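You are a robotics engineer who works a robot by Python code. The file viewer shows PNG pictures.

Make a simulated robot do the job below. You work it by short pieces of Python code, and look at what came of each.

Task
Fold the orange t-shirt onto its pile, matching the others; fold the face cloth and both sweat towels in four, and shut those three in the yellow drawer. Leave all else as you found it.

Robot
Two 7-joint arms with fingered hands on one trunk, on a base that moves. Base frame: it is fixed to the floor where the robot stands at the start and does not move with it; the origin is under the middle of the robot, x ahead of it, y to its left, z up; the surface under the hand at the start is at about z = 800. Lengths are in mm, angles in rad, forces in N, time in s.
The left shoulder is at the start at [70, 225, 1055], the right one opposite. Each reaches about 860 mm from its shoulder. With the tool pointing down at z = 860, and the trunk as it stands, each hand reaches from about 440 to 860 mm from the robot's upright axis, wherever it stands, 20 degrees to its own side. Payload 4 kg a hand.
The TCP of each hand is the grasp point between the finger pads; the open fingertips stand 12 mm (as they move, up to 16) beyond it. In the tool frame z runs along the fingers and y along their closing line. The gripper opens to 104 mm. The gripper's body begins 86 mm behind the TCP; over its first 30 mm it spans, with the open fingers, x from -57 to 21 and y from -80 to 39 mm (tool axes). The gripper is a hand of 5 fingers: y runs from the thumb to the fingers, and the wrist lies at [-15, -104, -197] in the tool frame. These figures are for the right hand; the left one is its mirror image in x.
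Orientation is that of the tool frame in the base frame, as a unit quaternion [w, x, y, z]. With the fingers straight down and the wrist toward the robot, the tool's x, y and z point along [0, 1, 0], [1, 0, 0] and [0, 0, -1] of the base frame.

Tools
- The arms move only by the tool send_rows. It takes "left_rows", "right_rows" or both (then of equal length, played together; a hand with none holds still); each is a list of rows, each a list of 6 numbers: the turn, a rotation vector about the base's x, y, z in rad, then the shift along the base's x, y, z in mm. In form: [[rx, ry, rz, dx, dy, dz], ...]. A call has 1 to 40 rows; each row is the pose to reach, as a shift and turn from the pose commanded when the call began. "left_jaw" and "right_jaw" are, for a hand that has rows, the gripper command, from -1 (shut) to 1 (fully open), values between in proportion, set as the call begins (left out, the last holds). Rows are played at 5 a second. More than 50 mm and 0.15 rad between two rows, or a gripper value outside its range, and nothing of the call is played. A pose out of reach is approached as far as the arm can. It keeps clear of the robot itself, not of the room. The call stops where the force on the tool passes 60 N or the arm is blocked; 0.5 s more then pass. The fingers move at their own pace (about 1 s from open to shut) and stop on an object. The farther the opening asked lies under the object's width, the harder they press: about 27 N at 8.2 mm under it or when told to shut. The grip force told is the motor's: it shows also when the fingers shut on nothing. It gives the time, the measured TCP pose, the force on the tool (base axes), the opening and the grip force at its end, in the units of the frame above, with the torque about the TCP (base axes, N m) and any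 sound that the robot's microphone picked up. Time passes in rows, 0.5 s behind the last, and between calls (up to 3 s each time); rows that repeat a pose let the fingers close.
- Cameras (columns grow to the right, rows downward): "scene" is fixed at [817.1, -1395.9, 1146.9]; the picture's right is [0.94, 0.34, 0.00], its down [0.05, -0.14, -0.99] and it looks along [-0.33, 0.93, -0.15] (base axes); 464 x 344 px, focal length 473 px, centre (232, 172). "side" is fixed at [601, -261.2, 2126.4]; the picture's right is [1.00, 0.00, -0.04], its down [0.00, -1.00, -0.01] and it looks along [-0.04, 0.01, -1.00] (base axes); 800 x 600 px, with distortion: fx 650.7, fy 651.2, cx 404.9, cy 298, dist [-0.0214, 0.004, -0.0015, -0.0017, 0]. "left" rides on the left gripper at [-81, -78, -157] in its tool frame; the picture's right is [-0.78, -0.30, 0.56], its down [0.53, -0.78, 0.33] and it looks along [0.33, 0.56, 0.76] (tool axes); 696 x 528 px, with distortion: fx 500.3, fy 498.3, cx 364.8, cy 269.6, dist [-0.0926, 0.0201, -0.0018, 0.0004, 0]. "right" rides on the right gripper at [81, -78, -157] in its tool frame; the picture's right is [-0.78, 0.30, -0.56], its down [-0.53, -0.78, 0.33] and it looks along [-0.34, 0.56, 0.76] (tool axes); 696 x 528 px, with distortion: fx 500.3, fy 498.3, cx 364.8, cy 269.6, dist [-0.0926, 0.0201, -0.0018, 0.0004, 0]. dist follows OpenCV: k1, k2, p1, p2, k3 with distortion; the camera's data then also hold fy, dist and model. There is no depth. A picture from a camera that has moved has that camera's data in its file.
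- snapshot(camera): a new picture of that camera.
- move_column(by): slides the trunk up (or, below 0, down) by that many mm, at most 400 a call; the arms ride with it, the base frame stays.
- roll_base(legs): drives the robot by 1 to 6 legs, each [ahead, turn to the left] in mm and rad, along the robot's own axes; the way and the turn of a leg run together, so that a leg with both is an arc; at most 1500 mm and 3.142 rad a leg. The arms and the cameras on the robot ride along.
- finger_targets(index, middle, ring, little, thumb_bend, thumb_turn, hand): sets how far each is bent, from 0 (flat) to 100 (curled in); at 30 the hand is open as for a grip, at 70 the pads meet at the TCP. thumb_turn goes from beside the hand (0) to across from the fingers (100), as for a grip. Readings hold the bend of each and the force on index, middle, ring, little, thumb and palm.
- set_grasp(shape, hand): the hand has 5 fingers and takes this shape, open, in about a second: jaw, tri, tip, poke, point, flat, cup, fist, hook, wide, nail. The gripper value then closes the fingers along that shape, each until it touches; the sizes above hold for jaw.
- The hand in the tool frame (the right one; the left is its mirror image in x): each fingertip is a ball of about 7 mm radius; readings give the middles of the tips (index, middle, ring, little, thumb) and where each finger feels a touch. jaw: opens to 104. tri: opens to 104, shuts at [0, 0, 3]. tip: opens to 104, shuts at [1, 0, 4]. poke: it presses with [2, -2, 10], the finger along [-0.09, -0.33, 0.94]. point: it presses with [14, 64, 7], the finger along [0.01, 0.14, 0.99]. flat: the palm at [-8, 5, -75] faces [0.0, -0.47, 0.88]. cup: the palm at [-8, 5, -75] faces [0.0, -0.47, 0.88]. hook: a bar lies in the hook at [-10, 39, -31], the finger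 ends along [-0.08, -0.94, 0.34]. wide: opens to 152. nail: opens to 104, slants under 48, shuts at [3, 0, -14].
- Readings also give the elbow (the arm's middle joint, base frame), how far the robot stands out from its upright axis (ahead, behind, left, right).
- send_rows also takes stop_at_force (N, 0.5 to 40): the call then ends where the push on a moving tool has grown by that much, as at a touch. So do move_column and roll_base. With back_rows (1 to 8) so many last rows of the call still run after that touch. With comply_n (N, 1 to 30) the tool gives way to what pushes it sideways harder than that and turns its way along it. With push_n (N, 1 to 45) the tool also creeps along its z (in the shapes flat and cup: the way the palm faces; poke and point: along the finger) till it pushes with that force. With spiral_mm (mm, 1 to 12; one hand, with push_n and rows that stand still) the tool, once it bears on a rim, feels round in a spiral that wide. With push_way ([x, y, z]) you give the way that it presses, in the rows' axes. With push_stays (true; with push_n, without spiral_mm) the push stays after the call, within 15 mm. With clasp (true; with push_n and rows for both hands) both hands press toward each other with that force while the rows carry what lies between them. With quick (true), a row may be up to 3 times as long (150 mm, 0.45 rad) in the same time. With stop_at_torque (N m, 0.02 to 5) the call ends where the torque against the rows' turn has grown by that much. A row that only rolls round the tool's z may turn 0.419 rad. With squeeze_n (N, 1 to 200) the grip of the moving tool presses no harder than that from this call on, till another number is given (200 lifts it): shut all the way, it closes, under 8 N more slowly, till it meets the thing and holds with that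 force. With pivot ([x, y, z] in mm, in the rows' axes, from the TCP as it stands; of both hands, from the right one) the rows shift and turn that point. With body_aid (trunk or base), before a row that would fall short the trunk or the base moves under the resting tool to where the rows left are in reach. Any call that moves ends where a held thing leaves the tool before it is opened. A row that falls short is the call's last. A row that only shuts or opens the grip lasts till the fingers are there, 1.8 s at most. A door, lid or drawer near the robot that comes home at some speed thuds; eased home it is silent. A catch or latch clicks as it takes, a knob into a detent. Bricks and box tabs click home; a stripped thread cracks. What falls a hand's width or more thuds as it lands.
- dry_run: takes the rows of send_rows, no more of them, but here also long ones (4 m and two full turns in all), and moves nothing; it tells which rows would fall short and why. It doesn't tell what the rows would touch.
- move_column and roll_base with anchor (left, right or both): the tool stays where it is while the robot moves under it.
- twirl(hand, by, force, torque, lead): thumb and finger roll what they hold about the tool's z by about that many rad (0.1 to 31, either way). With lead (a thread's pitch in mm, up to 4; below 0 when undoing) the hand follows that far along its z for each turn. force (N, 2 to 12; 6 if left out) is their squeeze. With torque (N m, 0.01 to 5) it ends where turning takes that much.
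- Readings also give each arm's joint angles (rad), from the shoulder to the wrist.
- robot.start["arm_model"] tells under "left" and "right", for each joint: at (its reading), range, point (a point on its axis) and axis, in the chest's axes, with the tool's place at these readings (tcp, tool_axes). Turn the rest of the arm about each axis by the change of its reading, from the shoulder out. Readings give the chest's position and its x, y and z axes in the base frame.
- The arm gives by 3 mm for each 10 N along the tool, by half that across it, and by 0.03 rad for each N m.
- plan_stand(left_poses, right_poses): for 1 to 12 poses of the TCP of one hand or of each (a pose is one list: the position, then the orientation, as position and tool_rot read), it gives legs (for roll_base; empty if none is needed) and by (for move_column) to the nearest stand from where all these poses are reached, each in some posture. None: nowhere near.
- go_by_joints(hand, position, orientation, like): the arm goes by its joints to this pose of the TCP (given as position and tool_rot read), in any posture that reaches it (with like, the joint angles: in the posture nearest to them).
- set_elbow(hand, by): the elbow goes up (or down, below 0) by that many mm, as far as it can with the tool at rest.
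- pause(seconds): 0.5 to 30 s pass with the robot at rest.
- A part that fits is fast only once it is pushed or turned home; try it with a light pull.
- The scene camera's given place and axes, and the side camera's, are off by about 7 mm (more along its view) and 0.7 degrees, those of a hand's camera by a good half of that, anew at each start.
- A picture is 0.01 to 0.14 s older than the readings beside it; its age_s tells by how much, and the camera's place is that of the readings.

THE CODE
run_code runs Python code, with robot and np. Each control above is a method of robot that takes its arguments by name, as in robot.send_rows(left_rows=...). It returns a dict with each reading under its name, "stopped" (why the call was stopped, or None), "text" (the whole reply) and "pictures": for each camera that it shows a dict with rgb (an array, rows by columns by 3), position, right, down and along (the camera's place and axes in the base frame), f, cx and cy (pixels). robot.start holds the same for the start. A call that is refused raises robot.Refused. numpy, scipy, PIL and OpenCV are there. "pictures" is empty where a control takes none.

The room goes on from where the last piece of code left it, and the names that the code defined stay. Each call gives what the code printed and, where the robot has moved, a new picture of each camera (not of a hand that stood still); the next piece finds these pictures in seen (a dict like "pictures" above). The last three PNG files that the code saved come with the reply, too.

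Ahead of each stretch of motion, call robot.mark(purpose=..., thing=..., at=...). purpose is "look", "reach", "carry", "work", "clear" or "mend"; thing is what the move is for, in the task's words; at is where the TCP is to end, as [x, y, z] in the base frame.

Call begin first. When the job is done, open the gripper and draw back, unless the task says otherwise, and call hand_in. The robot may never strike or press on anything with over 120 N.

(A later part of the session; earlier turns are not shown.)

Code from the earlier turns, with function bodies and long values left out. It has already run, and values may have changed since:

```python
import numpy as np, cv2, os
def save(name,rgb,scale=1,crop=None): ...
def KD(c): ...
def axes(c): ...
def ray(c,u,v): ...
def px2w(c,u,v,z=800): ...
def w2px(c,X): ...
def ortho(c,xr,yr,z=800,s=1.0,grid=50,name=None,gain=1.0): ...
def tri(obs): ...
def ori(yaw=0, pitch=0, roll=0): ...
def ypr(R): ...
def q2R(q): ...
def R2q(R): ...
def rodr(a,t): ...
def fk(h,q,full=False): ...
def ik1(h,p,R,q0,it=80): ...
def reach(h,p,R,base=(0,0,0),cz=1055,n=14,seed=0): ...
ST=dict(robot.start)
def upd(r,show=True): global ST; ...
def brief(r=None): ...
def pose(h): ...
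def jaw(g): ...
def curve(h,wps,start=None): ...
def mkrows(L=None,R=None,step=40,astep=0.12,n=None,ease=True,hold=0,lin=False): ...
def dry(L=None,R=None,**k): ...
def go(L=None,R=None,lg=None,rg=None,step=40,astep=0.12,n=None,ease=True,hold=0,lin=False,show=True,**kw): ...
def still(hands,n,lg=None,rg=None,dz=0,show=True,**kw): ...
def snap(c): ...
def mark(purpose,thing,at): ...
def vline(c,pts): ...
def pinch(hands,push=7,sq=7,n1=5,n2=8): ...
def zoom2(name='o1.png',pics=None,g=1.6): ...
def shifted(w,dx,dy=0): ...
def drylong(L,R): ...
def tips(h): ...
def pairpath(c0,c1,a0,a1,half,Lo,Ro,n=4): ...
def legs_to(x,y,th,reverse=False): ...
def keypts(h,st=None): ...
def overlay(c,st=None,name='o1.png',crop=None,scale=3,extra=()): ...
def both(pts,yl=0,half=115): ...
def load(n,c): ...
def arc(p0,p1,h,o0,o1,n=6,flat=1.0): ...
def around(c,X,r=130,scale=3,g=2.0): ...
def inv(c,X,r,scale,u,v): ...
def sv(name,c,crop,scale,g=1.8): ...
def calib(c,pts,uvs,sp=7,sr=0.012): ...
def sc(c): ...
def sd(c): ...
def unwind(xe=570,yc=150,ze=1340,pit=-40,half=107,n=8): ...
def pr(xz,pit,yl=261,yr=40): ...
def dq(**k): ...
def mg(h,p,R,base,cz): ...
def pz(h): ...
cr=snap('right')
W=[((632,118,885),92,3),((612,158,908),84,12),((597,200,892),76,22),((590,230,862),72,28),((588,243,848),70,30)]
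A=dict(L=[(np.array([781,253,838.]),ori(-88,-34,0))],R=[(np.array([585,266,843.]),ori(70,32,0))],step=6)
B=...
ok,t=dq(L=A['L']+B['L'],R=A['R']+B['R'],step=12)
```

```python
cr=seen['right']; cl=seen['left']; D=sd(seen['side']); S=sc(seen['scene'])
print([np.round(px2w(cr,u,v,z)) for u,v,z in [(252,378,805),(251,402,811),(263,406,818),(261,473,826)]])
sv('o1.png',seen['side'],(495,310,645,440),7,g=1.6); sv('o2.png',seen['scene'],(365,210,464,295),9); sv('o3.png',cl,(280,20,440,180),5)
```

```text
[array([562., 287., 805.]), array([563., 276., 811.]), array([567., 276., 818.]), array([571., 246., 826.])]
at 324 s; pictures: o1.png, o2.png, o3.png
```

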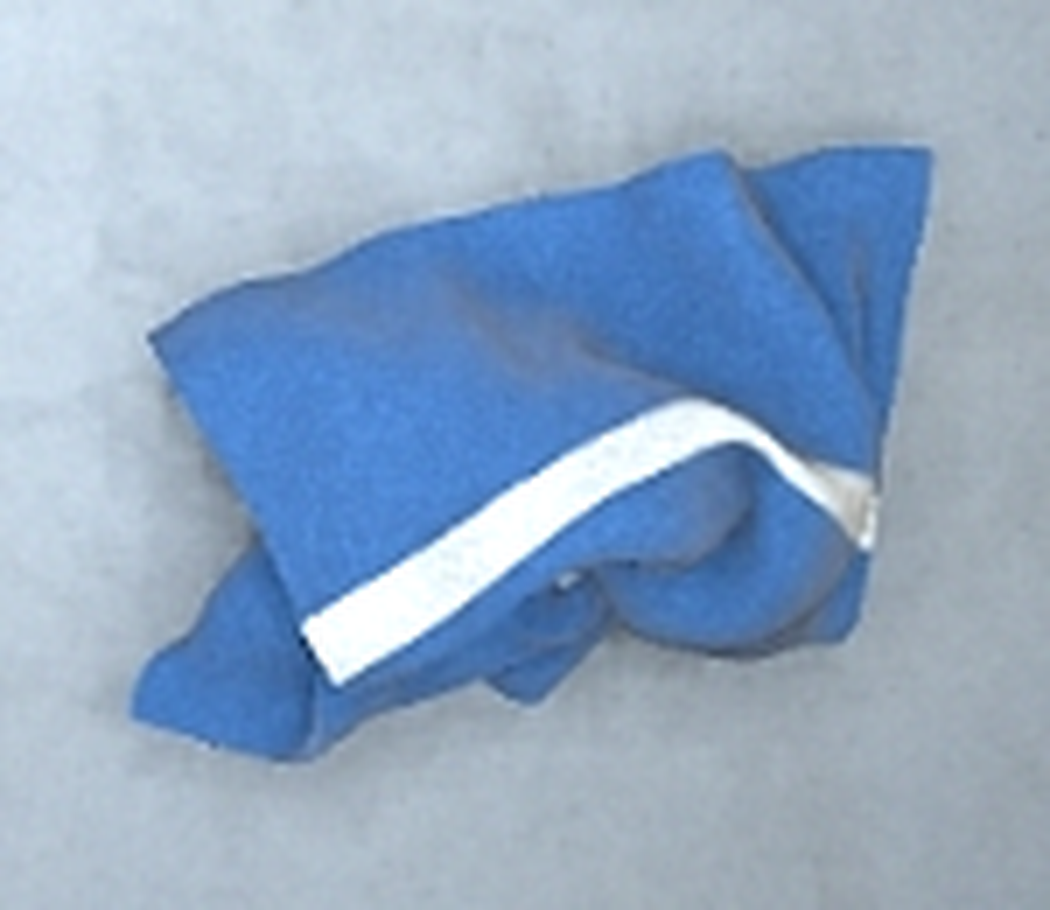

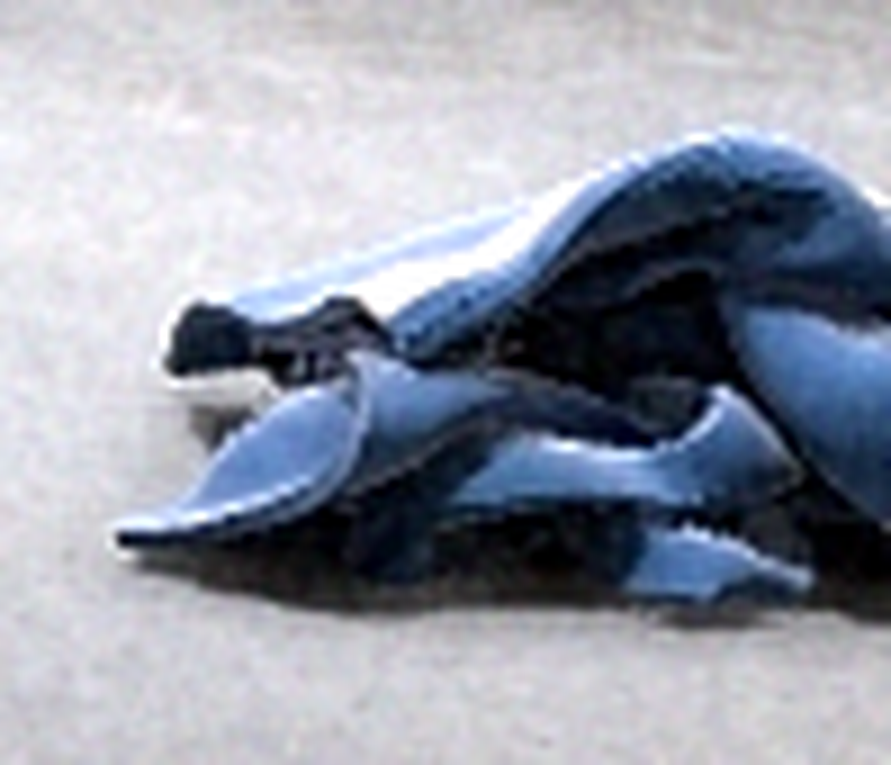

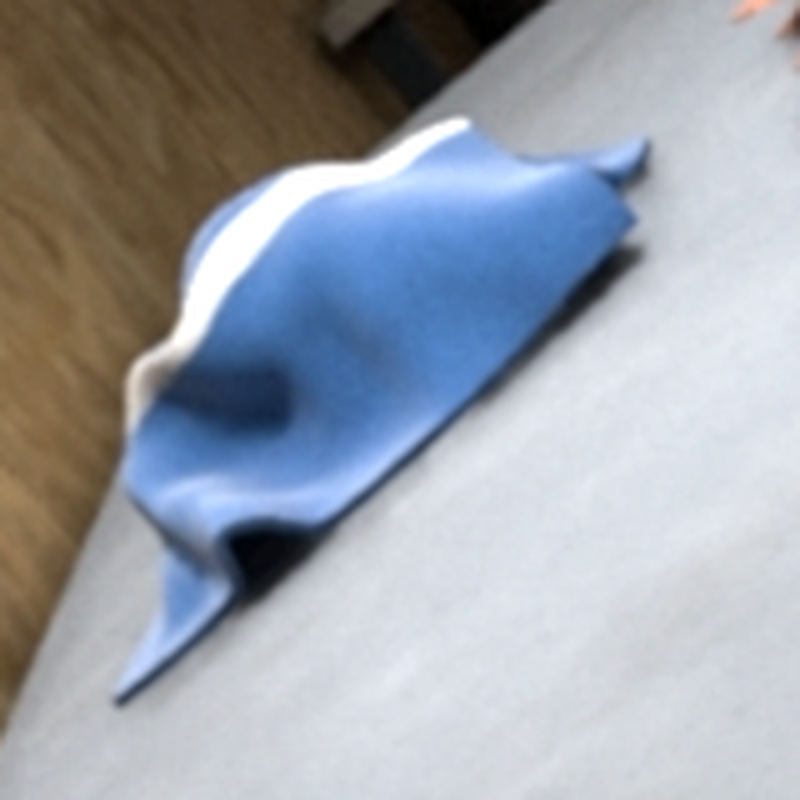

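```python
A_,e=tri([(D,516.3,358.3),(cl,407.4,64),(S,383.7,250.5)]); print(np.round(A_),e)
B_,e=tri([(D,628,331),(cl,303.4,160.4)]); print(np.round(B_),e, np.round(px2w(D,628,331,804)))
for P in [(265,-160,-40),(250,-170,-35),(260,-120,-45),(240,-200,-35),(260,-180,-30)]:
    for cz in (1200,1236):
        print(P,cz,'R',[mg('right',(800,-368,827),ori(y,-40,0),P,cz) for y in(-20,-35)],'L',[mg('left',(990,-330,815),ori(y,-5,0),P,cz) for y in (-75,-90)])
from scipy.optimize import minimize
def sim_legs(legs,st=None,n=12):
    x,y,th=st if st is not None else ST['base'] if 'base' in ST else None
    out=[(x,y,th)]
    for d,a in legs:
        for i in range(n):
            x+=d/n*np.cos(th+a/n/2); y+=d/n*np.sin(th+a/n/2); th+=a/n; out.append((x,y,th))
    return np.array(out)
print([k for k in ST.keys()])
```

```text
[ 789. -373.  807.] [array([0.3, 0.4]), array([0.8, 0.6]), array([ 0. , -0.7])]
[1013. -317.  803.] [array([-0.4,  0.1]), array([-0.5,  0.2])] [1013. -317.  804.]
(265, -160, -40) 1200 R [0.38, 0.23] L [1.01, 0.79]
(265, -160, -40) 1236 R [0.36, 0.21] L [0.91, 0.66]
(250, -170, -35) 1200 R [0.42, 0.27] L [0.81, 0.48]
(250, -170, -35) 1236 R [0.39, 0.24] L [0.69, 0.16]
(260, -120, -45) 1200 R [0.35, 0.21] L [0.99, 0.77]
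(260, -120, -45) 1236 R [0.32, 0.18] L [0.89, 0.64]
(240, -200, -35) 1200 R [0.34, 0.17] L [0.8, 0.47]
(240, -200, -35) 1236 R [0.31, 0.14] L [0.68, None]
(260, -180, -30) 1200 R [0.51, 0.36] L [0.77, 0.4]
(260, -180, -30) 1236 R [0.48, 0.33] L [0.63, None]
['stopped', 'text', 't', 'left_position', 'left_tool_rot', 'left_force', 'left_moment', 'left_finger_gap', 'left_grip_force', 'left_shape', 'left_bend', 'left_finger forces', 'left_fingertips', 'left_joint angles', 'left_elbow', 'right_position', 'right_tool_rot', 'right_force', 'right_moment', 'right_finger_gap', 'right_grip_force', 'right_shape', 'right_bend', 'right_finger forces', 'right_fingertips', 'right_joint angles', 'right_elbow', 'trunk travel left (down, up)', 'robot x, y, heading', 'stands out', 'chest position', 'chest axes', 'pictures', 'arm_model', "left joints allow a turn about the tool's z of", "right joints allow a turn about the tool's z of", 'left_mean force', 'right_mean force', 'right_touch', 'right hand out of reach, approached as far as the arm can', 'stopped in row 1 (right hand)']
at 324 s; pictures: none, as the robot has not moved
```

```python
def basenow(): return tuple(ST['robot x, y, heading'])
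def colx(path):
    x,y,th=path.T
    return max(np.max(x+a*np.cos(th)-b*np.sin(th)) for a in(-40,-190) for b in(-75,75))
def two_arcs(tx,ty,tdeg,signs=(-1,1),cmax=285):
    st=basenow(); best=None
    for d1 in np.arange(40,500,10)*signs[0]:
        def f(v):
            p=sim_legs([(d1,v[0]),(v[1],np.radians(tdeg)-st[2]-v[0])],st)[-1]; return (p[0]-tx)**2+(p[1]-ty)**2
        o=minimize(f,[-0.5,200*signs[1]],method='Nelder-Mead',options=dict(xatol=1e-4,fatol=1e-3))
        if o.fun>1: continue
        legs=[[float(d1),float(o.x[0])],[float(o.x[1]),float(np.radians(tdeg)-st[2]-o.x[0])]]
        c=colx(sim_legs(legs,st)); cost=sum(abs(d)+200*abs(a) for d,a in legs)
        if c<cmax and (best is None or cost<best[0]): best=(cost,legs,c)
    return best
b=two_arcs(262,-150,-40); print(b)
path=sim_legs(b[1],basenow(),n=5); print(np.round(np.c_[path[:,:2],np.degrees(path[:,2])]))
def rel(p,base):
    x,y,th=base; d=np.array(p[:2])-[x,y]; return np.array([d[0]*np.cos(th)+d[1]*np.sin(th),-d[0]*np.sin(th)+d[1]*np.cos(th),p[2]])
def absp(p,base):
    x,y,th=base; return np.array([x+p[0]*np.cos(th)-p[1]*np.sin(th),y+p[0]*np.sin(th)+p[1]*np.cos(th),p[2]])
P=(262,-150,np.radians(-40))
lrel=rel((950,-290,950),P); rrel=rel((770,-350,950),P); print(lrel,rrel)
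for q in path: print(np.round(absp(lrel,q)),np.round(absp(rrel,q)))
```

```text
(1124.9974900358334, [[-420.0, -0.8924138075554036], [523.0583071732183, 0.017282106757671833]], np.float64(279.5673085138641))
[[ 256.   82.   10.]
 [ 172.   74.   -0.]
 [  89.   82.  -10.]
 [   8.  104.  -21.]
 [ -68.  141.  -31.]
 [-136.  190.  -41.]
 [ -57.  121.  -41.]
 [  22.   53.  -41.]
 [ 102.  -15.  -40.]
 [ 182.  -83.  -40.]
 [ 262. -150.  -40.]]
[617. 335. 950.] [517.7 173.3 950. ]
[804. 520. 950.] [735. 343. 950.]
[790. 408. 950.] [690. 247. 950.]
[756. 301. 950.] [629. 160. 950.]
[703. 201. 950.] [553.  85. 950.]
[633. 113. 950.] [465.  25. 950.]
[549.  38. 950.] [368. -19. 950.]
[629. -28. 950.] [448. -86. 950.]
[709. -94. 950.] [ 528. -152.  950.]
[ 789. -160.  950.] [ 608. -218.  950.]
[ 869. -225.  950.] [ 689. -284.  950.]
[ 950. -290.  950.] [ 770. -350.  950.]
at 324 s; pictures: none, as the robot has not moved
```

```python
from scipy.optimize import fsolve
def three(tx,ty,tdeg,a1,a3,st=None):
    st=st or basenow(); a2=np.radians(tdeg)-st[2]-a1-a3
    def f(v): return sim_legs([(v[0],a1),(0,a2),(v[1],a3)],st)[-1][:2]-[tx,ty]
    v=fsolve(f,[-150,250]); legs=[[float(v[0]),a1],[0.,float(a2)],[float(v[1]),a3]]
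    return legs,colx(sim_legs(legs,st))
for a3 in (0.3,0.5,0.7): print(three(260,-140,-41,-0.15,a3))
legs,c=three(260,-140,-41,-0.15,0.6); print(legs,c)
P=(260,-140,np.radians(-41)); bn=basenow(); dth=np.degrees(bn[2]-P[2])
lrel=rel((955,-295,950),P); rrel=rel((765,-355,950),P)
Lt=absp(lrel,bn); Rt=absp(rrel,bn); print(Lt,Rt,dth)
for q in sim_legs(legs,bn,n=3): print(np.round(absp(lrel,q)),np.round(absp(rrel,q)))
A=dict(L=[(Lt,ori(-78+dth,-8,0))],R=[(Rt,ori(-18+dth,-22,0))])
print(dq(**A))
```

```text
([[-170.7901990175656, -0.15], [0.0, -1.042584993317675], [269.199136803105, 0.3]], np.float64(279.0160439653772))
([[-140.19788598369823, -0.15], [0.0, -1.2425849933176751], [254.74582755578626, 0.5]], np.float64(279.0160439653772))
([[-112.80805369084091, -0.15], [0.0, -1.4425849933176749], [245.0608654777035, 0.7]], np.float64(279.0160439653771))
[[-126.16920544576968, -0.15], [0.0, -1.342584993317675], [249.364938639172, 0.6]] 279.0160439653771
[812.6 525.5 950. ] [740.2 340.  950. ] 51.141352973815565
[813. 526. 950.] [740. 340. 950.]
[793. 491. 950.] [711. 309. 950.]
[771. 457. 950.] [680. 280. 950.]
[747. 425. 950.] [648. 252. 950.]
[841. 123. 950.] [676.  10. 950.]
[ 794. -190.  950.] [ 597. -220.  950.]
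[ 617. -452.  950.] [ 426. -394.  950.]
[ 739. -423.  950.] [ 541. -404.  950.]
[ 854. -370.  950.] [ 655. -391.  950.]
[ 955. -295.  950.] [ 765. -355.  950.]
(True, 'every row is in reach')
at 324 s; pictures: scene, side
```

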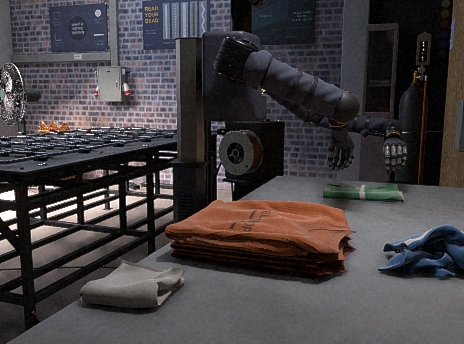

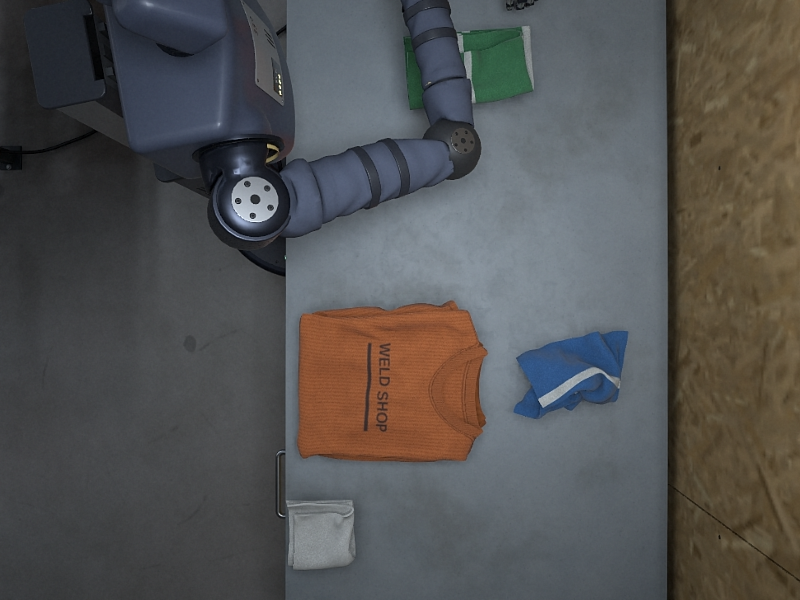

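```python
legs,c=three(260,-140,-41,-0.15,0.5)
Lt=absp((590,220,950),bn); Rt=absp((470,150,950),bn)
A=dict(L=[(Lt,ori(-40,-12,0))],R=[(Rt,ori(42,-12,0))])
ok,t=dq(**A); print(ok,t,Lt,Rt)
if ok:
    mark('reach','blue sweat towel',[998,-335,815])
    r=go(lg=32,rg=40,**A)
    r=robot.roll_base(legs=legs); upd(r)
```

```text
True every row is in reach [797.9 402.  950. ] [692.1 312.  950. ]
t 326.5 stopped: None base [255.9, 81.6, 0.177] chest z 1236.0
  L [798.1 401.8 950.4] ypr [-40.1 -11.8  -0. ] F [ 1.  -0.8  1. ] gap 32.0 grip 0.0 ff [0.1, 0.0, 0.0, 0.0, 0.1, 0.1] elb [403.0, 603.0, 1124.0]
  R [692.6 311.8 949.5] ypr [ 41.5 -12.    0.1] F [-1.6  2.  -0.6] gap 38.5 grip 0.1 ff [0.1, 0.1, 0.0, 0.0, 0.1, 0.0] elb [660.0, -98.0, 1095.0]
  >> left joints allow a turn about the tool's z of: [2.618, -3.142] | right joints allow a turn about the tool's z of: [1.047, -2.793]
t 333.0 stopped: None base [259.9, -145.3, -0.711] chest z 1236.0
  L [ 849.1 -361.8  951.2] ypr [-90.5 -11.8   0.2] F [ 0.6 -3.6 -1.8] gap 32.0 grip 0.0 ff [0.0, 0.1, 0.1, 0.0, 0.0, 0.1] elb [756.0, 71.0, 1124.0]
  R [ 711.9 -336.6  949.8] ypr [ -8.8 -12.2  -0. ] F [ 0.6  1.7 -0.6] gap 38.5 grip 0.0 ff [0.1, 0.1, 0.2, 0.1, 0.1, 0.1] elb [373.0, -570.0, 1094.0]
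at 333 s; pictures: scene, right, left, side
```

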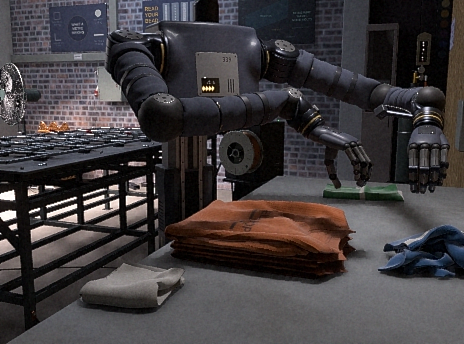

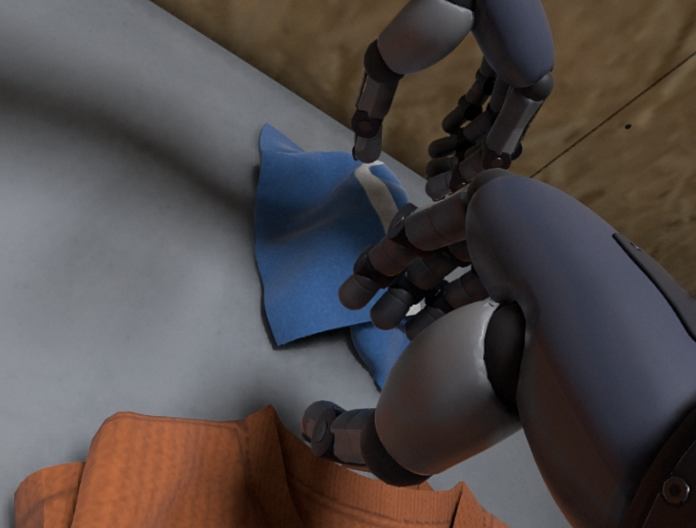

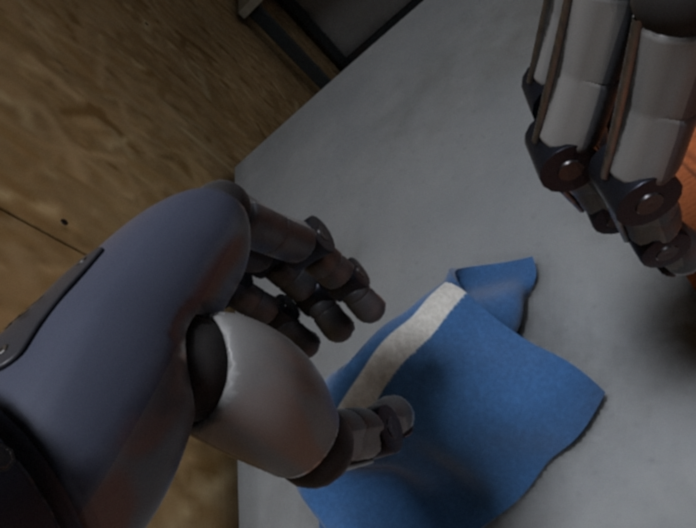

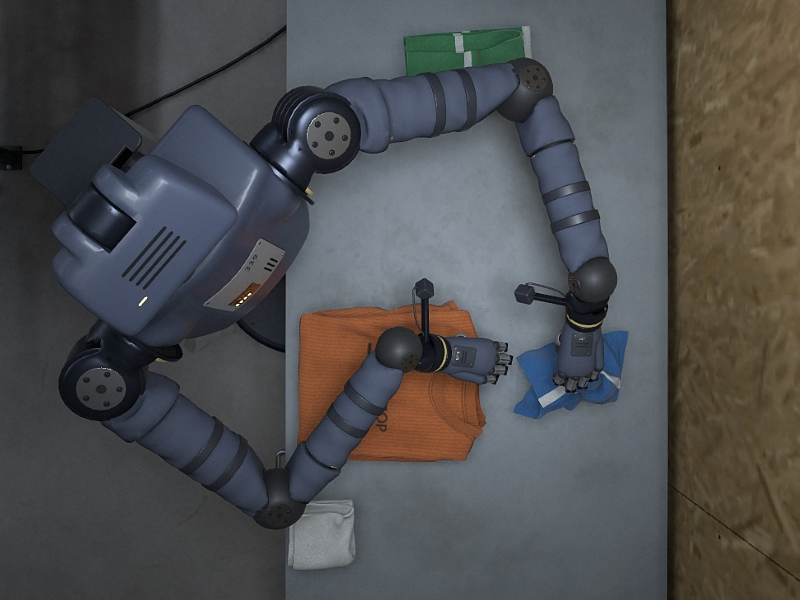

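```python
cr=seen['right']; cl=seen['left']
A2,e=tri([(cr,275.5,346),(cl,605,393)]); print(np.round(A2),e)
B2=px2w(cr,267,122,805); print(np.round(B2))
for nm,uv in dict(stripeA=((None),)).items(): pass
def uvec(y): return np.array([np.cos(np.radians(y)),np.sin(np.radians(y)),0])
PR=A2+uvec(-28)*17; PR[2]=850
PL=B2+np.array([-17,-19,0]); PL[2]=855
print(PR,PL)
A=dict(L=[(np.array([960,-335,925.]),ori(-85,-7,0)),(PL,ori(-84,-4,0))],R=[(np.array([790,-372,915.]),ori(-25,-8,0)),(PR,ori(-32,-8,0))],step=30)
ok,t=dq(**A); print(ok,t)
ok2,t=dq(L=A['L']+[PL-[0,0,42]],R=A['R']+[PR-[0,0,37]]); print(ok2,t)
if ok and ok2: r=go(lg=32,rg=36,**A)
```

```text
[ 792. -365.  810.] [array([2.7, 0.6]), array([1.8, 3.2])]
[1021. -312.  805.]
[ 807.2 -372.9  850. ] [1003.7 -331.3  855. ]
True every row is in reach
True every row is in reach
t 335.3 stopped: None base [259.9, -145.3, -0.711] chest z 1236.3
  L [1004.1 -331.9  854.4] ypr [-83.9  -4.2  -0.3] F [-1.5 -0.8  0.2] gap 32.0 grip 0.1 ff [0.1, 0.0, 0.0, 0.0, 0.1, 0.0] elb [760.0, -33.0, 1102.0]
  R [ 807.6 -373.2  849.5] ypr [-31.9  -7.5  -0.1] F [-0.3  1.1  0.4] gap 35.2 grip 0.1 ff [0.0, 0.0, 0.0, 0.1, 0.0, 0.0] elb [428.0, -478.0, 1079.0]
  >> left joints allow a turn about the tool's z of: [0.175, -2.443] | right joints allow a turn about the tool's z of: [0.175, -1.047]
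at 335 s; pictures: scene, right, left, side
```

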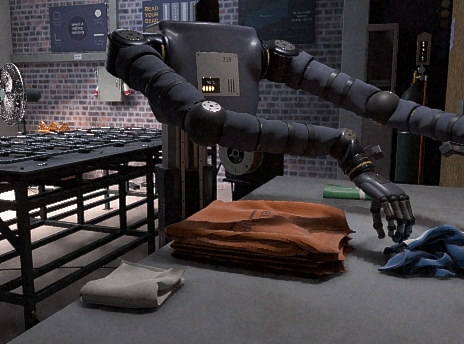

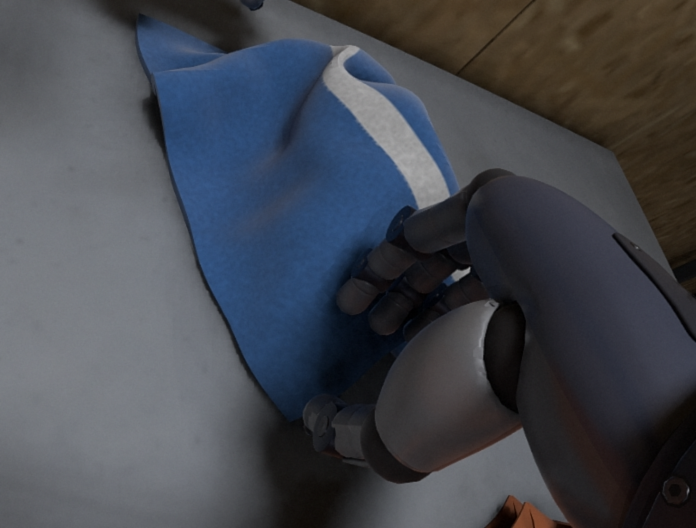

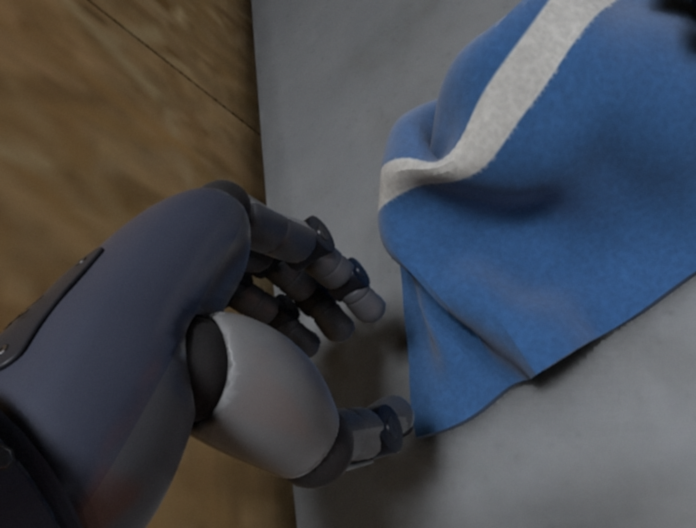

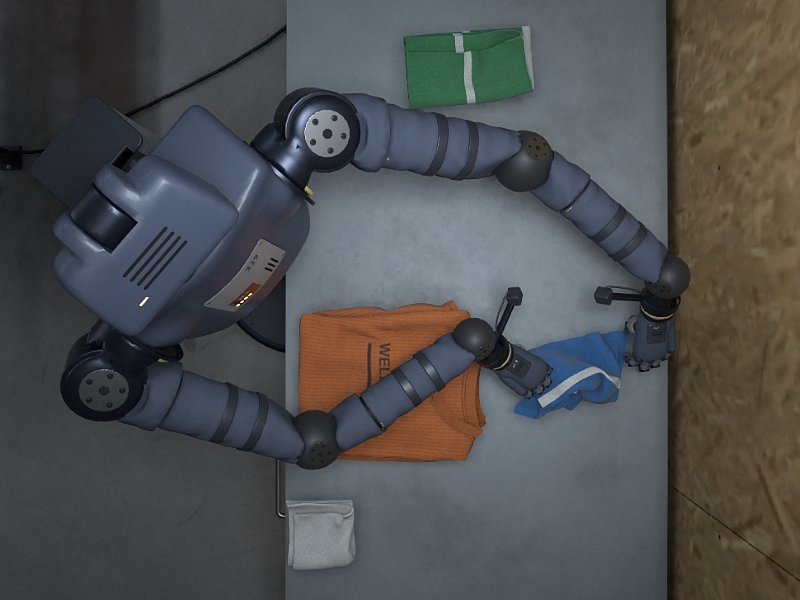

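```python
cr0,cl0=cr,cl; cr=seen['right']; cl=seen['left']
A3,e=tri([(cr0,275.5,346),(cr,289,422)]); print('A',np.round(A3),e,np.round(px2w(cr,289,422,808)))
print('B',np.round(px2w(cl,415,436,805)),'short edge',np.round(px2w(cl,470,419,806)),np.round(px2w(cl,500,393,808)),'long edge',np.round(px2w(cl,410,370,806)),np.round(px2w(cl,405,300,808)))
print(tri([(cl,415,436),(cr,138,14)]))
print(np.round(tips('left'))); print(np.round(tips('right')))
sv('o1.png',cl,(330,220,600,480),3); sv('o2.png',cr,(200,250,460,480),3)
```

```text
A [ 794. -364.  807.] [array([-0.6,  0.1]), array([ 0.8, -0.4])] [ 793. -363.  808.]
B [1018. -313.  805.] short edge [ 990. -311.  806.] [ 974. -316.  808.] long edge [1012. -343.  806.] [1005. -378.  808.]
(array([1018.1, -312.2,  804.5]), [array([0.5, 1.2]), array([1.1, 0.1])])
[[1000. -356.  852.]
 [1017. -354.  852.]
 [1035. -352.  854.]
 [1049. -352.  868.]
 [1002. -308.  849.]]
[[ 832. -382.  848.]
 [ 823. -396.  849.]
 [ 815. -409.  852.]
 [ 806. -423.  865.]
 [ 787. -360.  843.]]
at 335 s; pictures: o1.png, o2.png
```

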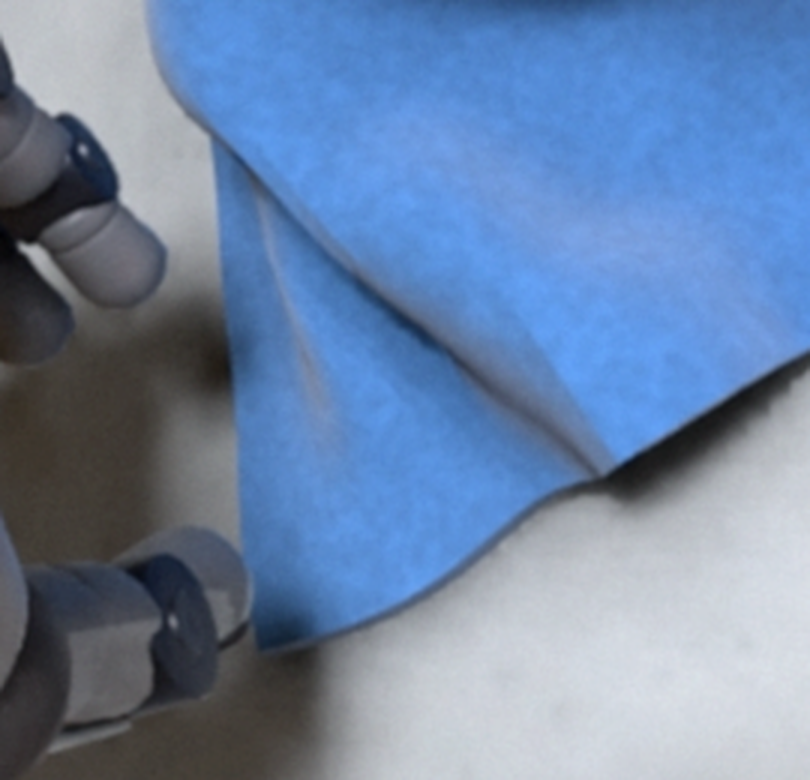

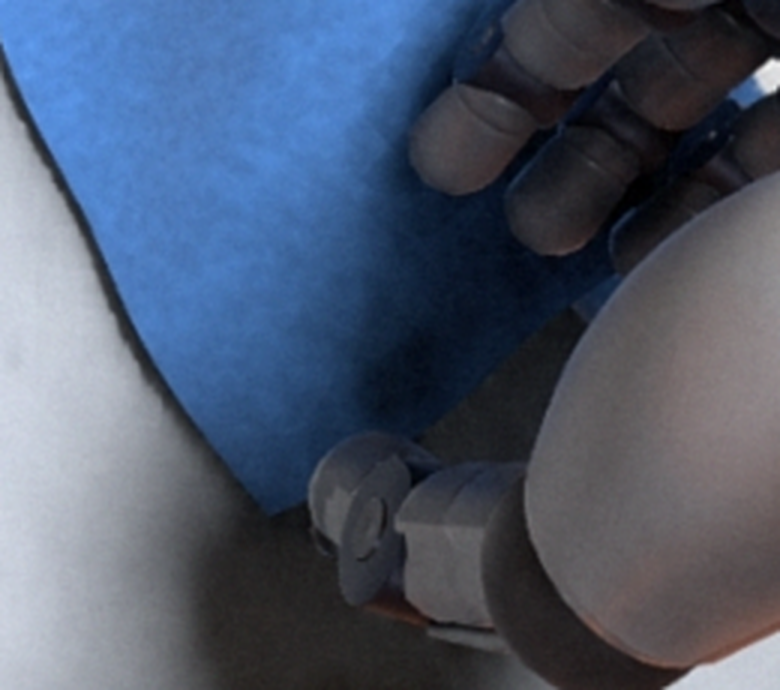

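```python
A=dict(L=[(np.array([999,-336,838.]),ori(-88,-2,0)),(np.array([999,-336,820.]),ori(-88,-2,0))],R=[(np.array([823,-375,838.]),ori(-40,-3,0)),(np.array([824,-375,820.]),ori(-40,-2,0))],step=12)
ok,t=dq(**A); print(ok,t)
if ok:
    r=go(lg=29,rg=32,**A)
    r=pinch(['left','right'],push=9,sq=7); pz('left'); pz('right')
    sv('o1.png',snap('left'),(270,220,540,480),3,g=2.2); sv('o2.png',snap('right'),(200,250,460,480),3,g=2.2)
```

```text
False right hand would fall short: row 4, 5 (row 4: the arm would meet the robot's body; short by 9.0 mm and 0.017 rad; the last pose is in reach with the trunk moved by -50.0 mm; with body_aid the robot looks for a place from which the rows are in reach)
at 335 s; pictures: scene, side
```

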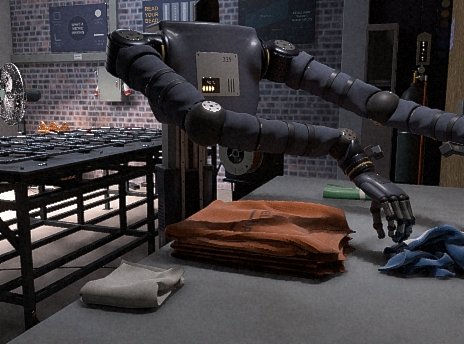

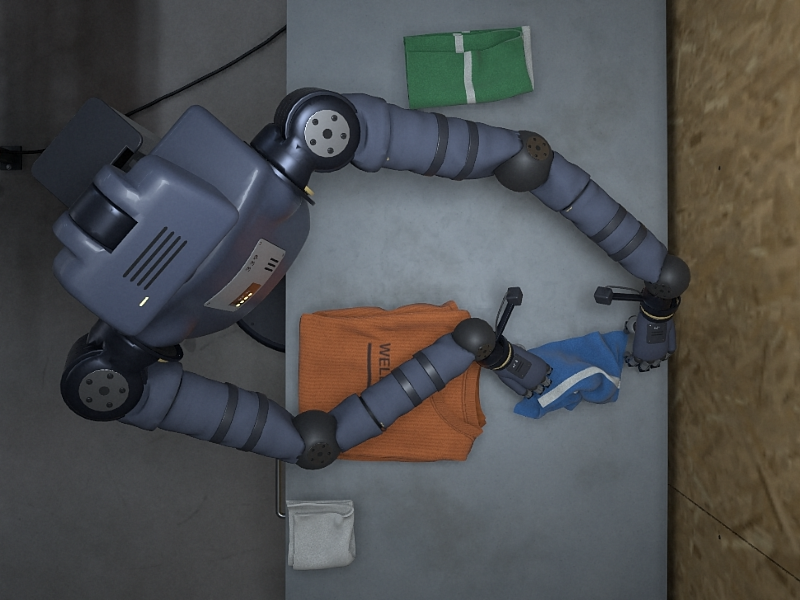

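```python
for yw in (-32,-28,-24):
    A=dict(L=[(np.array([999,-336,838.]),ori(-88,-2,0)),(np.array([999,-336,820.]),ori(-88,-2,0))],R=[(np.array([823,-376,838.]),ori(yw,-3,0)),(np.array([824,-376,820.]),ori(yw,-2,0))],step=12)
    ok,t=dq(L=A['L']+[np.array([999,-336,808.])],R=A['R']+[np.array([824,-376,808.])],step=12); print(yw,ok,t)
    if ok: break
if ok:
    r=go(lg=29,rg=32,**A)
    r=pinch(['left','right'],push=9,sq=7); pz('left'); pz('right')
    sv('o1.png',snap('left'),(270,220,540,480),3,g=2.2); sv('o2.png',snap('right'),(200,250,460,480),3,g=2.2)
```

```text
-32 True every row is in reach
t 337.4 stopped: None base [260.1, -145.5, -0.711] chest z 1236.8
  L [ 998.7 -335.9  820.2] ypr [-88.1  -2.    0.7] F [ 1.1 -1.6  1.8] gap 29.2 grip 0.1 ff [0.0, 0.0, 0.0, 0.0, 0.1, 0.0] elb [753.0, -71.0, 1097.0]
  R [ 824.9 -375.3  826.2] ypr [-32.   -3.5   0.3] F [-4.1  1.6 12.6] gap 32.8 grip 0.1 ff [0.0, 0.0, 0.0, 0.0, 0.0, 0.0] elb [442.0, -450.0, 1084.0]
  >> left joints allow a turn about the tool's z of: [0.0, -0.524] | right joints allow a turn about the tool's z of: [0.0, -1.222]
t 341.0 stopped: None base [260.1, -145.5, -0.711] chest z 1236.8
  L [1000.5 -336.7  814.4] ypr [-88.1  -2.    0.7] F [-0.1 -1.8 10.7] gap 0.0 grip 7.1 ff [0.0, 0.0, 0.0, 0.1, 0.0, 0.1] elb [751.0, -82.0, 1098.0]
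  R [ 825.4 -376.9  827.3] ypr [-32.   -3.5   0.3] F [2.6 0.9 9.3] gap 0.5 grip 6.7 ff [0.0, 0.1, 0.0, 0.0, 0.0, 0.1] elb [442.0, -451.0, 1084.0]
  >> left joints allow a turn about the tool's z of: [0.0, -0.524] | right joints allow a turn about the tool's z of: [0.0, -1.222]
   tips z [810.2 810.1 814.6 826.7 810.6] y [-340. -338. -336. -337. -324.] TCP [1000.5 -336.7  814.4]
   tips z [824.3 821.8 826.4 839.8 822.8] y [-380. -393. -402. -416. -374.] TCP [ 825.4 -376.9  827.3]
at 341 s; pictures: scene, right, left, side, o1.png, o2.png
```

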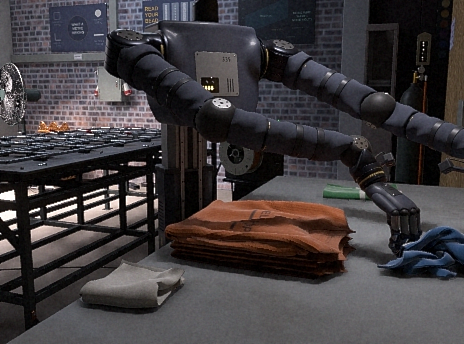

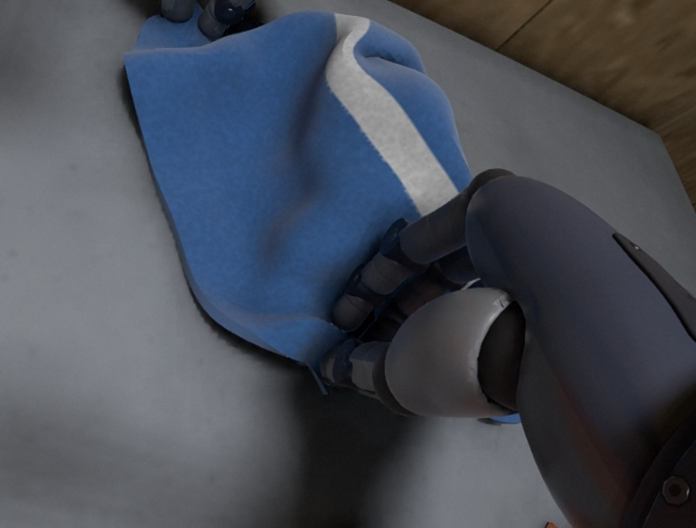

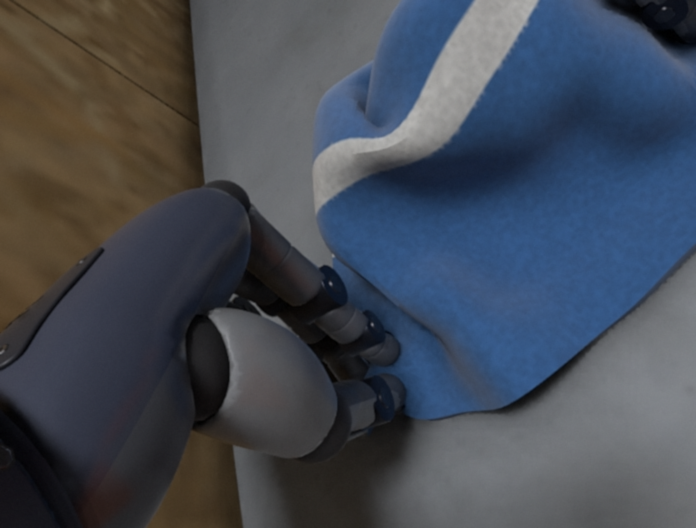

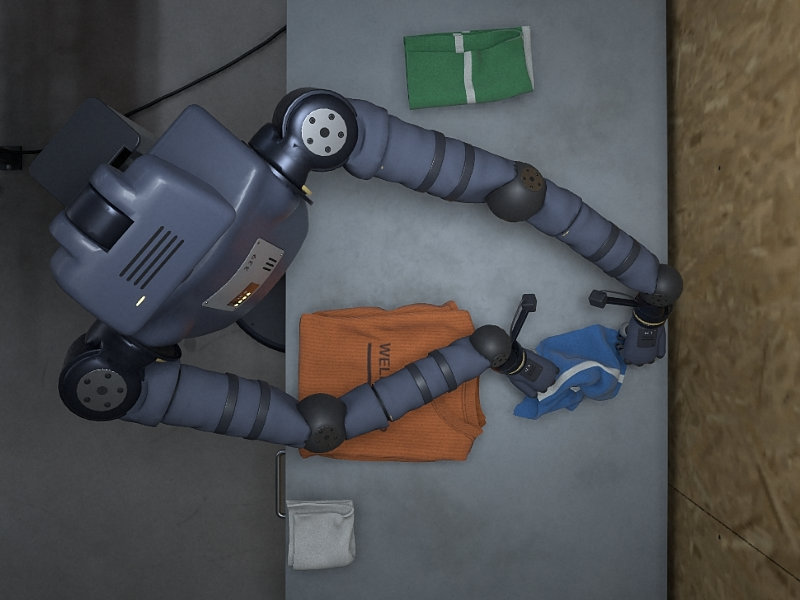

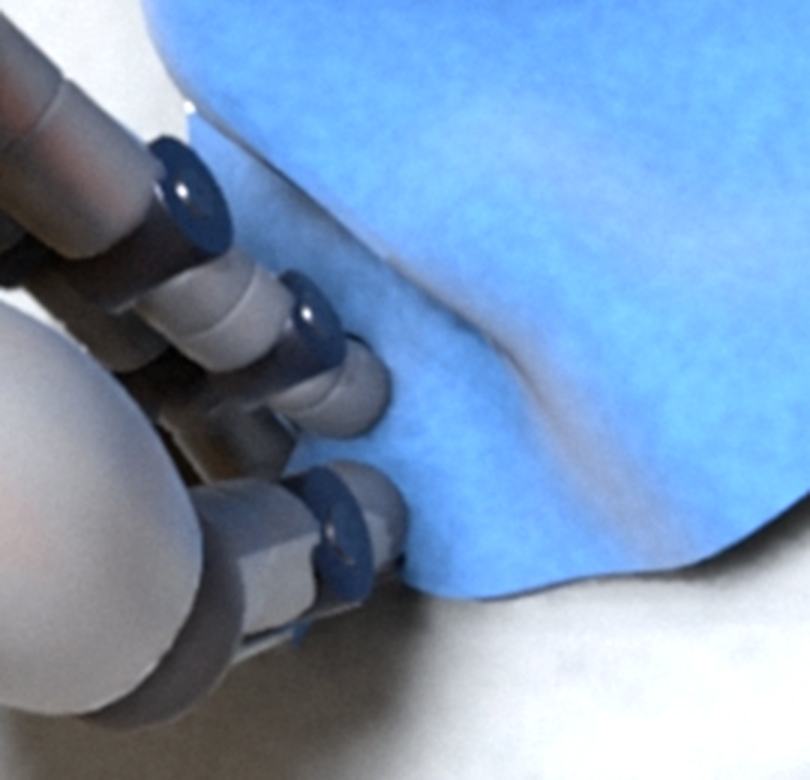

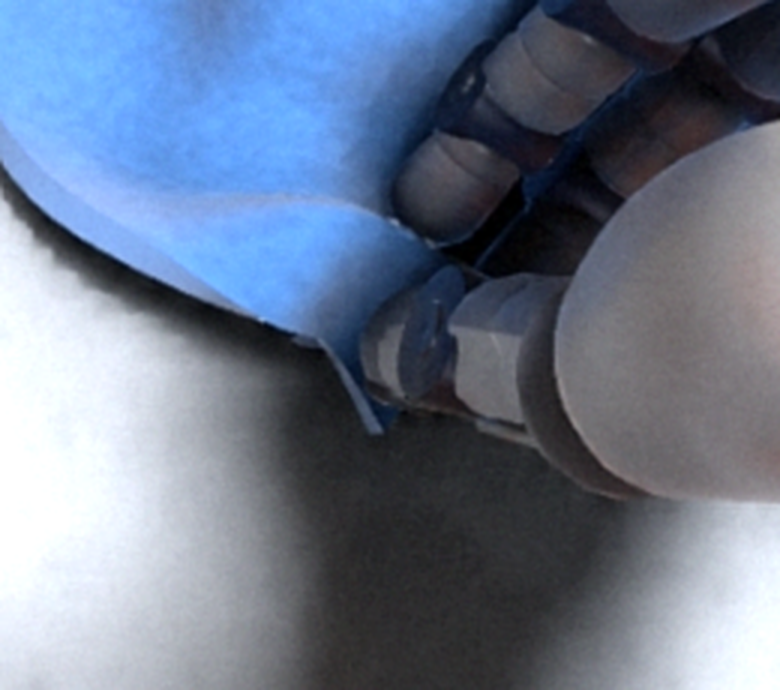

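```python
mark('work','blue sweat towel',[800,-420,1400])
r=go(L=[(np.array([996,-338,872.]),ori(-86,-4,0))],R=[(np.array([822,-378,885.]),ori(-28,-5,0))],step=12,squeeze_n=14); pz('left'); pz('right')
sv('o1.png',snap('left'),(270,220,540,480),3,g=2.2); sv('o2.png',snap('right'),(200,250,460,480),3,g=2.2)
```

```text
t 343.7 stopped: None base [260.2, -145.5, -0.711] chest z 1236.7
  L [ 995.  -336.7  867.3] ypr [-85.9  -3.7  -0.4] F [-0.4  0.1  1.3] gap 0.0 grip 13.7 ff [0.0, 0.1, 0.0, 0.0, 0.0, 0.1] elb [761.0, -30.0, 1104.0]
  R [ 821.  -376.8  878.6] ypr [-28.2  -3.9  -0. ] F [ 1.8  1.5 -1.2] gap 0.0 grip 14.1 ff [0.1, 0.0, 0.0, 0.0, 0.0, 0.0] elb [438.0, -481.0, 1099.0]
  >> left joints allow a turn about the tool's z of: [0.175, -2.618] | right joints allow a turn about the tool's z of: [0.349, -1.396]
   tips z [863.3 862.9 867.9 879.7 866. ] y [-340. -338. -338. -337. -333.] TCP [ 995.  -336.7  867.3]
   tips z [875.6 873.3 878.3 891.4 874.6] y [-379. -393. -403. -417. -374.] TCP [ 821.  -376.8  878.6]
at 344 s; pictures: scene, right, left, side, o1.png, o2.png
```

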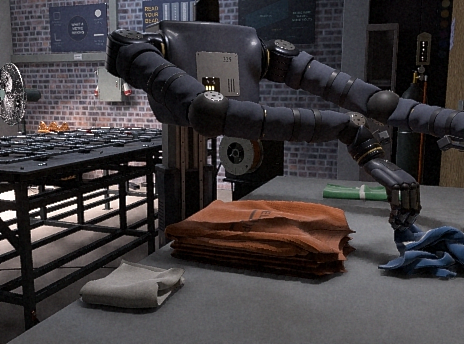

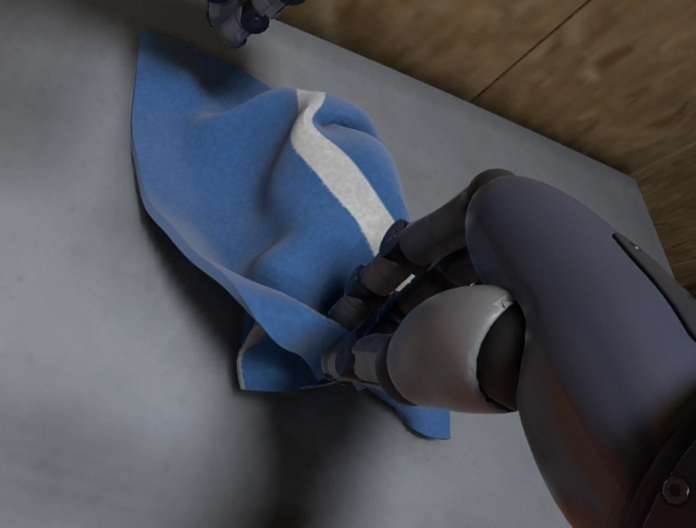

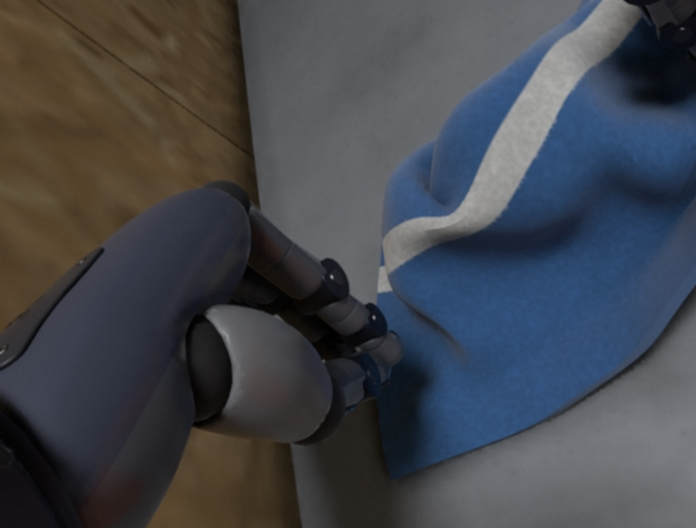

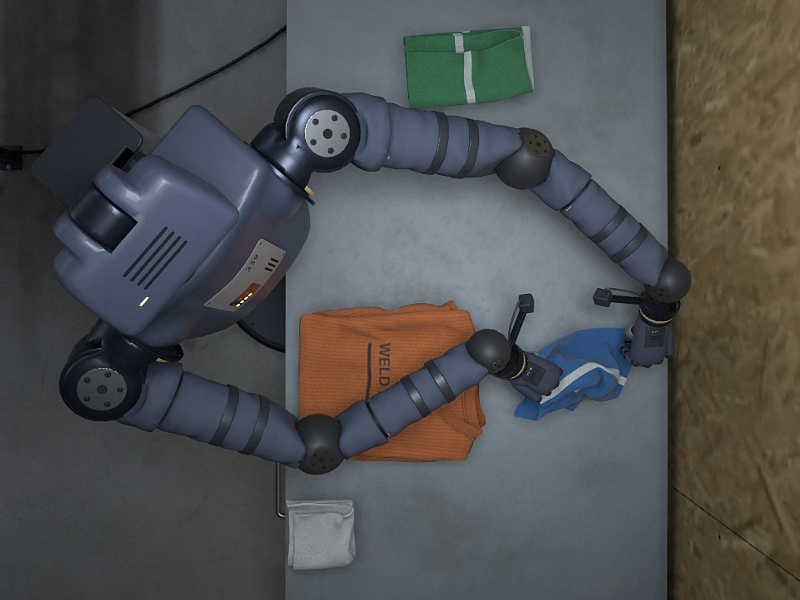

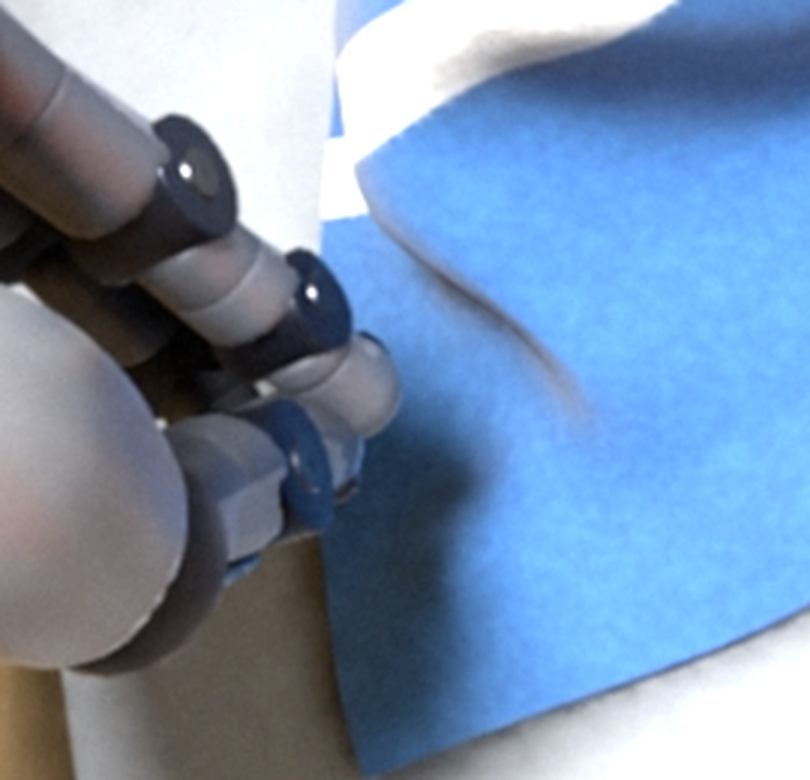

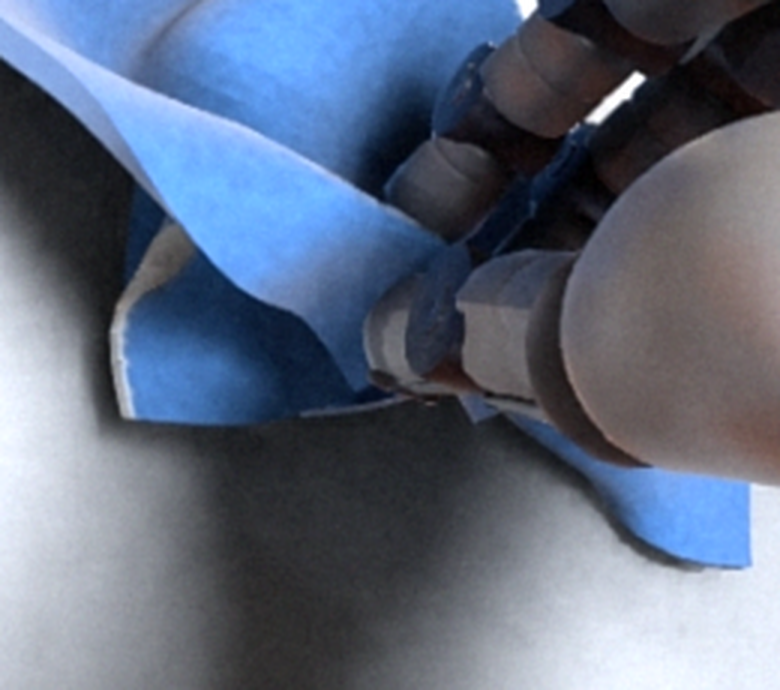

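```python
cl=seen['left']
Bc=px2w(cl,392,479,804); print(np.round(Bc),np.round(px2w(cl,480,449,805)),np.round(px2w(cl,378,400,805)),np.round(px2w(cl,378,290,805)),np.round(px2w(cl,440,335,815)))
PL=Bc+np.array([-33,-33,0]); PL[2]=820; print(PL)
A=dict(L=[(PL+[2,0,22],ori(-90,-2,0)),(PL,ori(-90,-2,0))],step=12)
ok,t=dq(L=A['L']+[PL-[0,0,12]]); print(ok,t)
mark('mend','blue sweat towel',[float(PL[0]),float(PL[1]),814])
if ok:
    r=go(lg=42,**A); pz('left')
    sv('o2.png',snap('left'),(270,220,540,500),3,g=2.2)
    r=pinch(['left'],push=10,sq=7); pz('left')
    sv('o1.png',snap('left'),(270,220,540,500),3,g=2.2)
```

```text
[1034. -307.  804.] [ 987. -305.  805.] [1031. -346.  805.] [1014. -407.  805.] [ 984. -359.  815.]
[1000.9 -339.9  820. ]
True every row is in reach
t 345.1 stopped: None base [260.2, -145.5, -0.711] chest z 1236.7
  L [1000.5 -340.3  819.9] ypr [-90.2  -2.2   0.1] F [ 2.6 -2.   1.4] gap 41.2 grip 0.0 ff [0.0, 0.0, 0.0, 0.0, 0.1, 0.1] elb [752.0, -90.0, 1103.0]
  R [ 821.2 -377.1  878.2] ypr [-28.2  -3.9  -0. ] F [ 0.5  0.6 -1.3] gap 0.0 grip 13.6 ff [0.1, 0.1, 0.1, 0.1, 0.1, 0.1] elb [438.0, -481.0, 1099.0]
  >> left joints allow a turn about the tool's z of: [0.0, -2.443]
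   tips z [817.4 816.6 821.3 833.8 815.5] y [-369. -368. -368. -371. -312.] TCP [1000.5 -340.3  819.9]
t 349.0 stopped: None base [260.2, -145.5, -0.711] chest z 1236.8
  L [1000.9 -342.7  814.1] ypr [-90.2  -2.3   0.3] F [-2.8 -2.5 11.5] gap 0.8 grip 6.8 ff [0.0, 0.0, 0.0, 0.0, 0.0, 0.0] elb [748.0, -112.0, 1109.0]
  R [ 819.9 -376.9  879.2] ypr [-28.4  -4.1   0.1] F [ 0.4  1.8 -0.1] gap 0.0 grip 14.4 ff [0.0, 0.0, 0.1, 0.1, 0.1, 0.1] elb [438.0, -481.0, 1099.0]
  >> left joints allow a turn about the tool's z of: [0.0, -2.269]
   tips z [810.2 811.1 814.6 826.4 810.3] y [-347. -346. -345. -345. -327.] TCP [1000.9 -342.7  814.1]
at 349 s; pictures: scene, left, side, o2.png, o1.png
```

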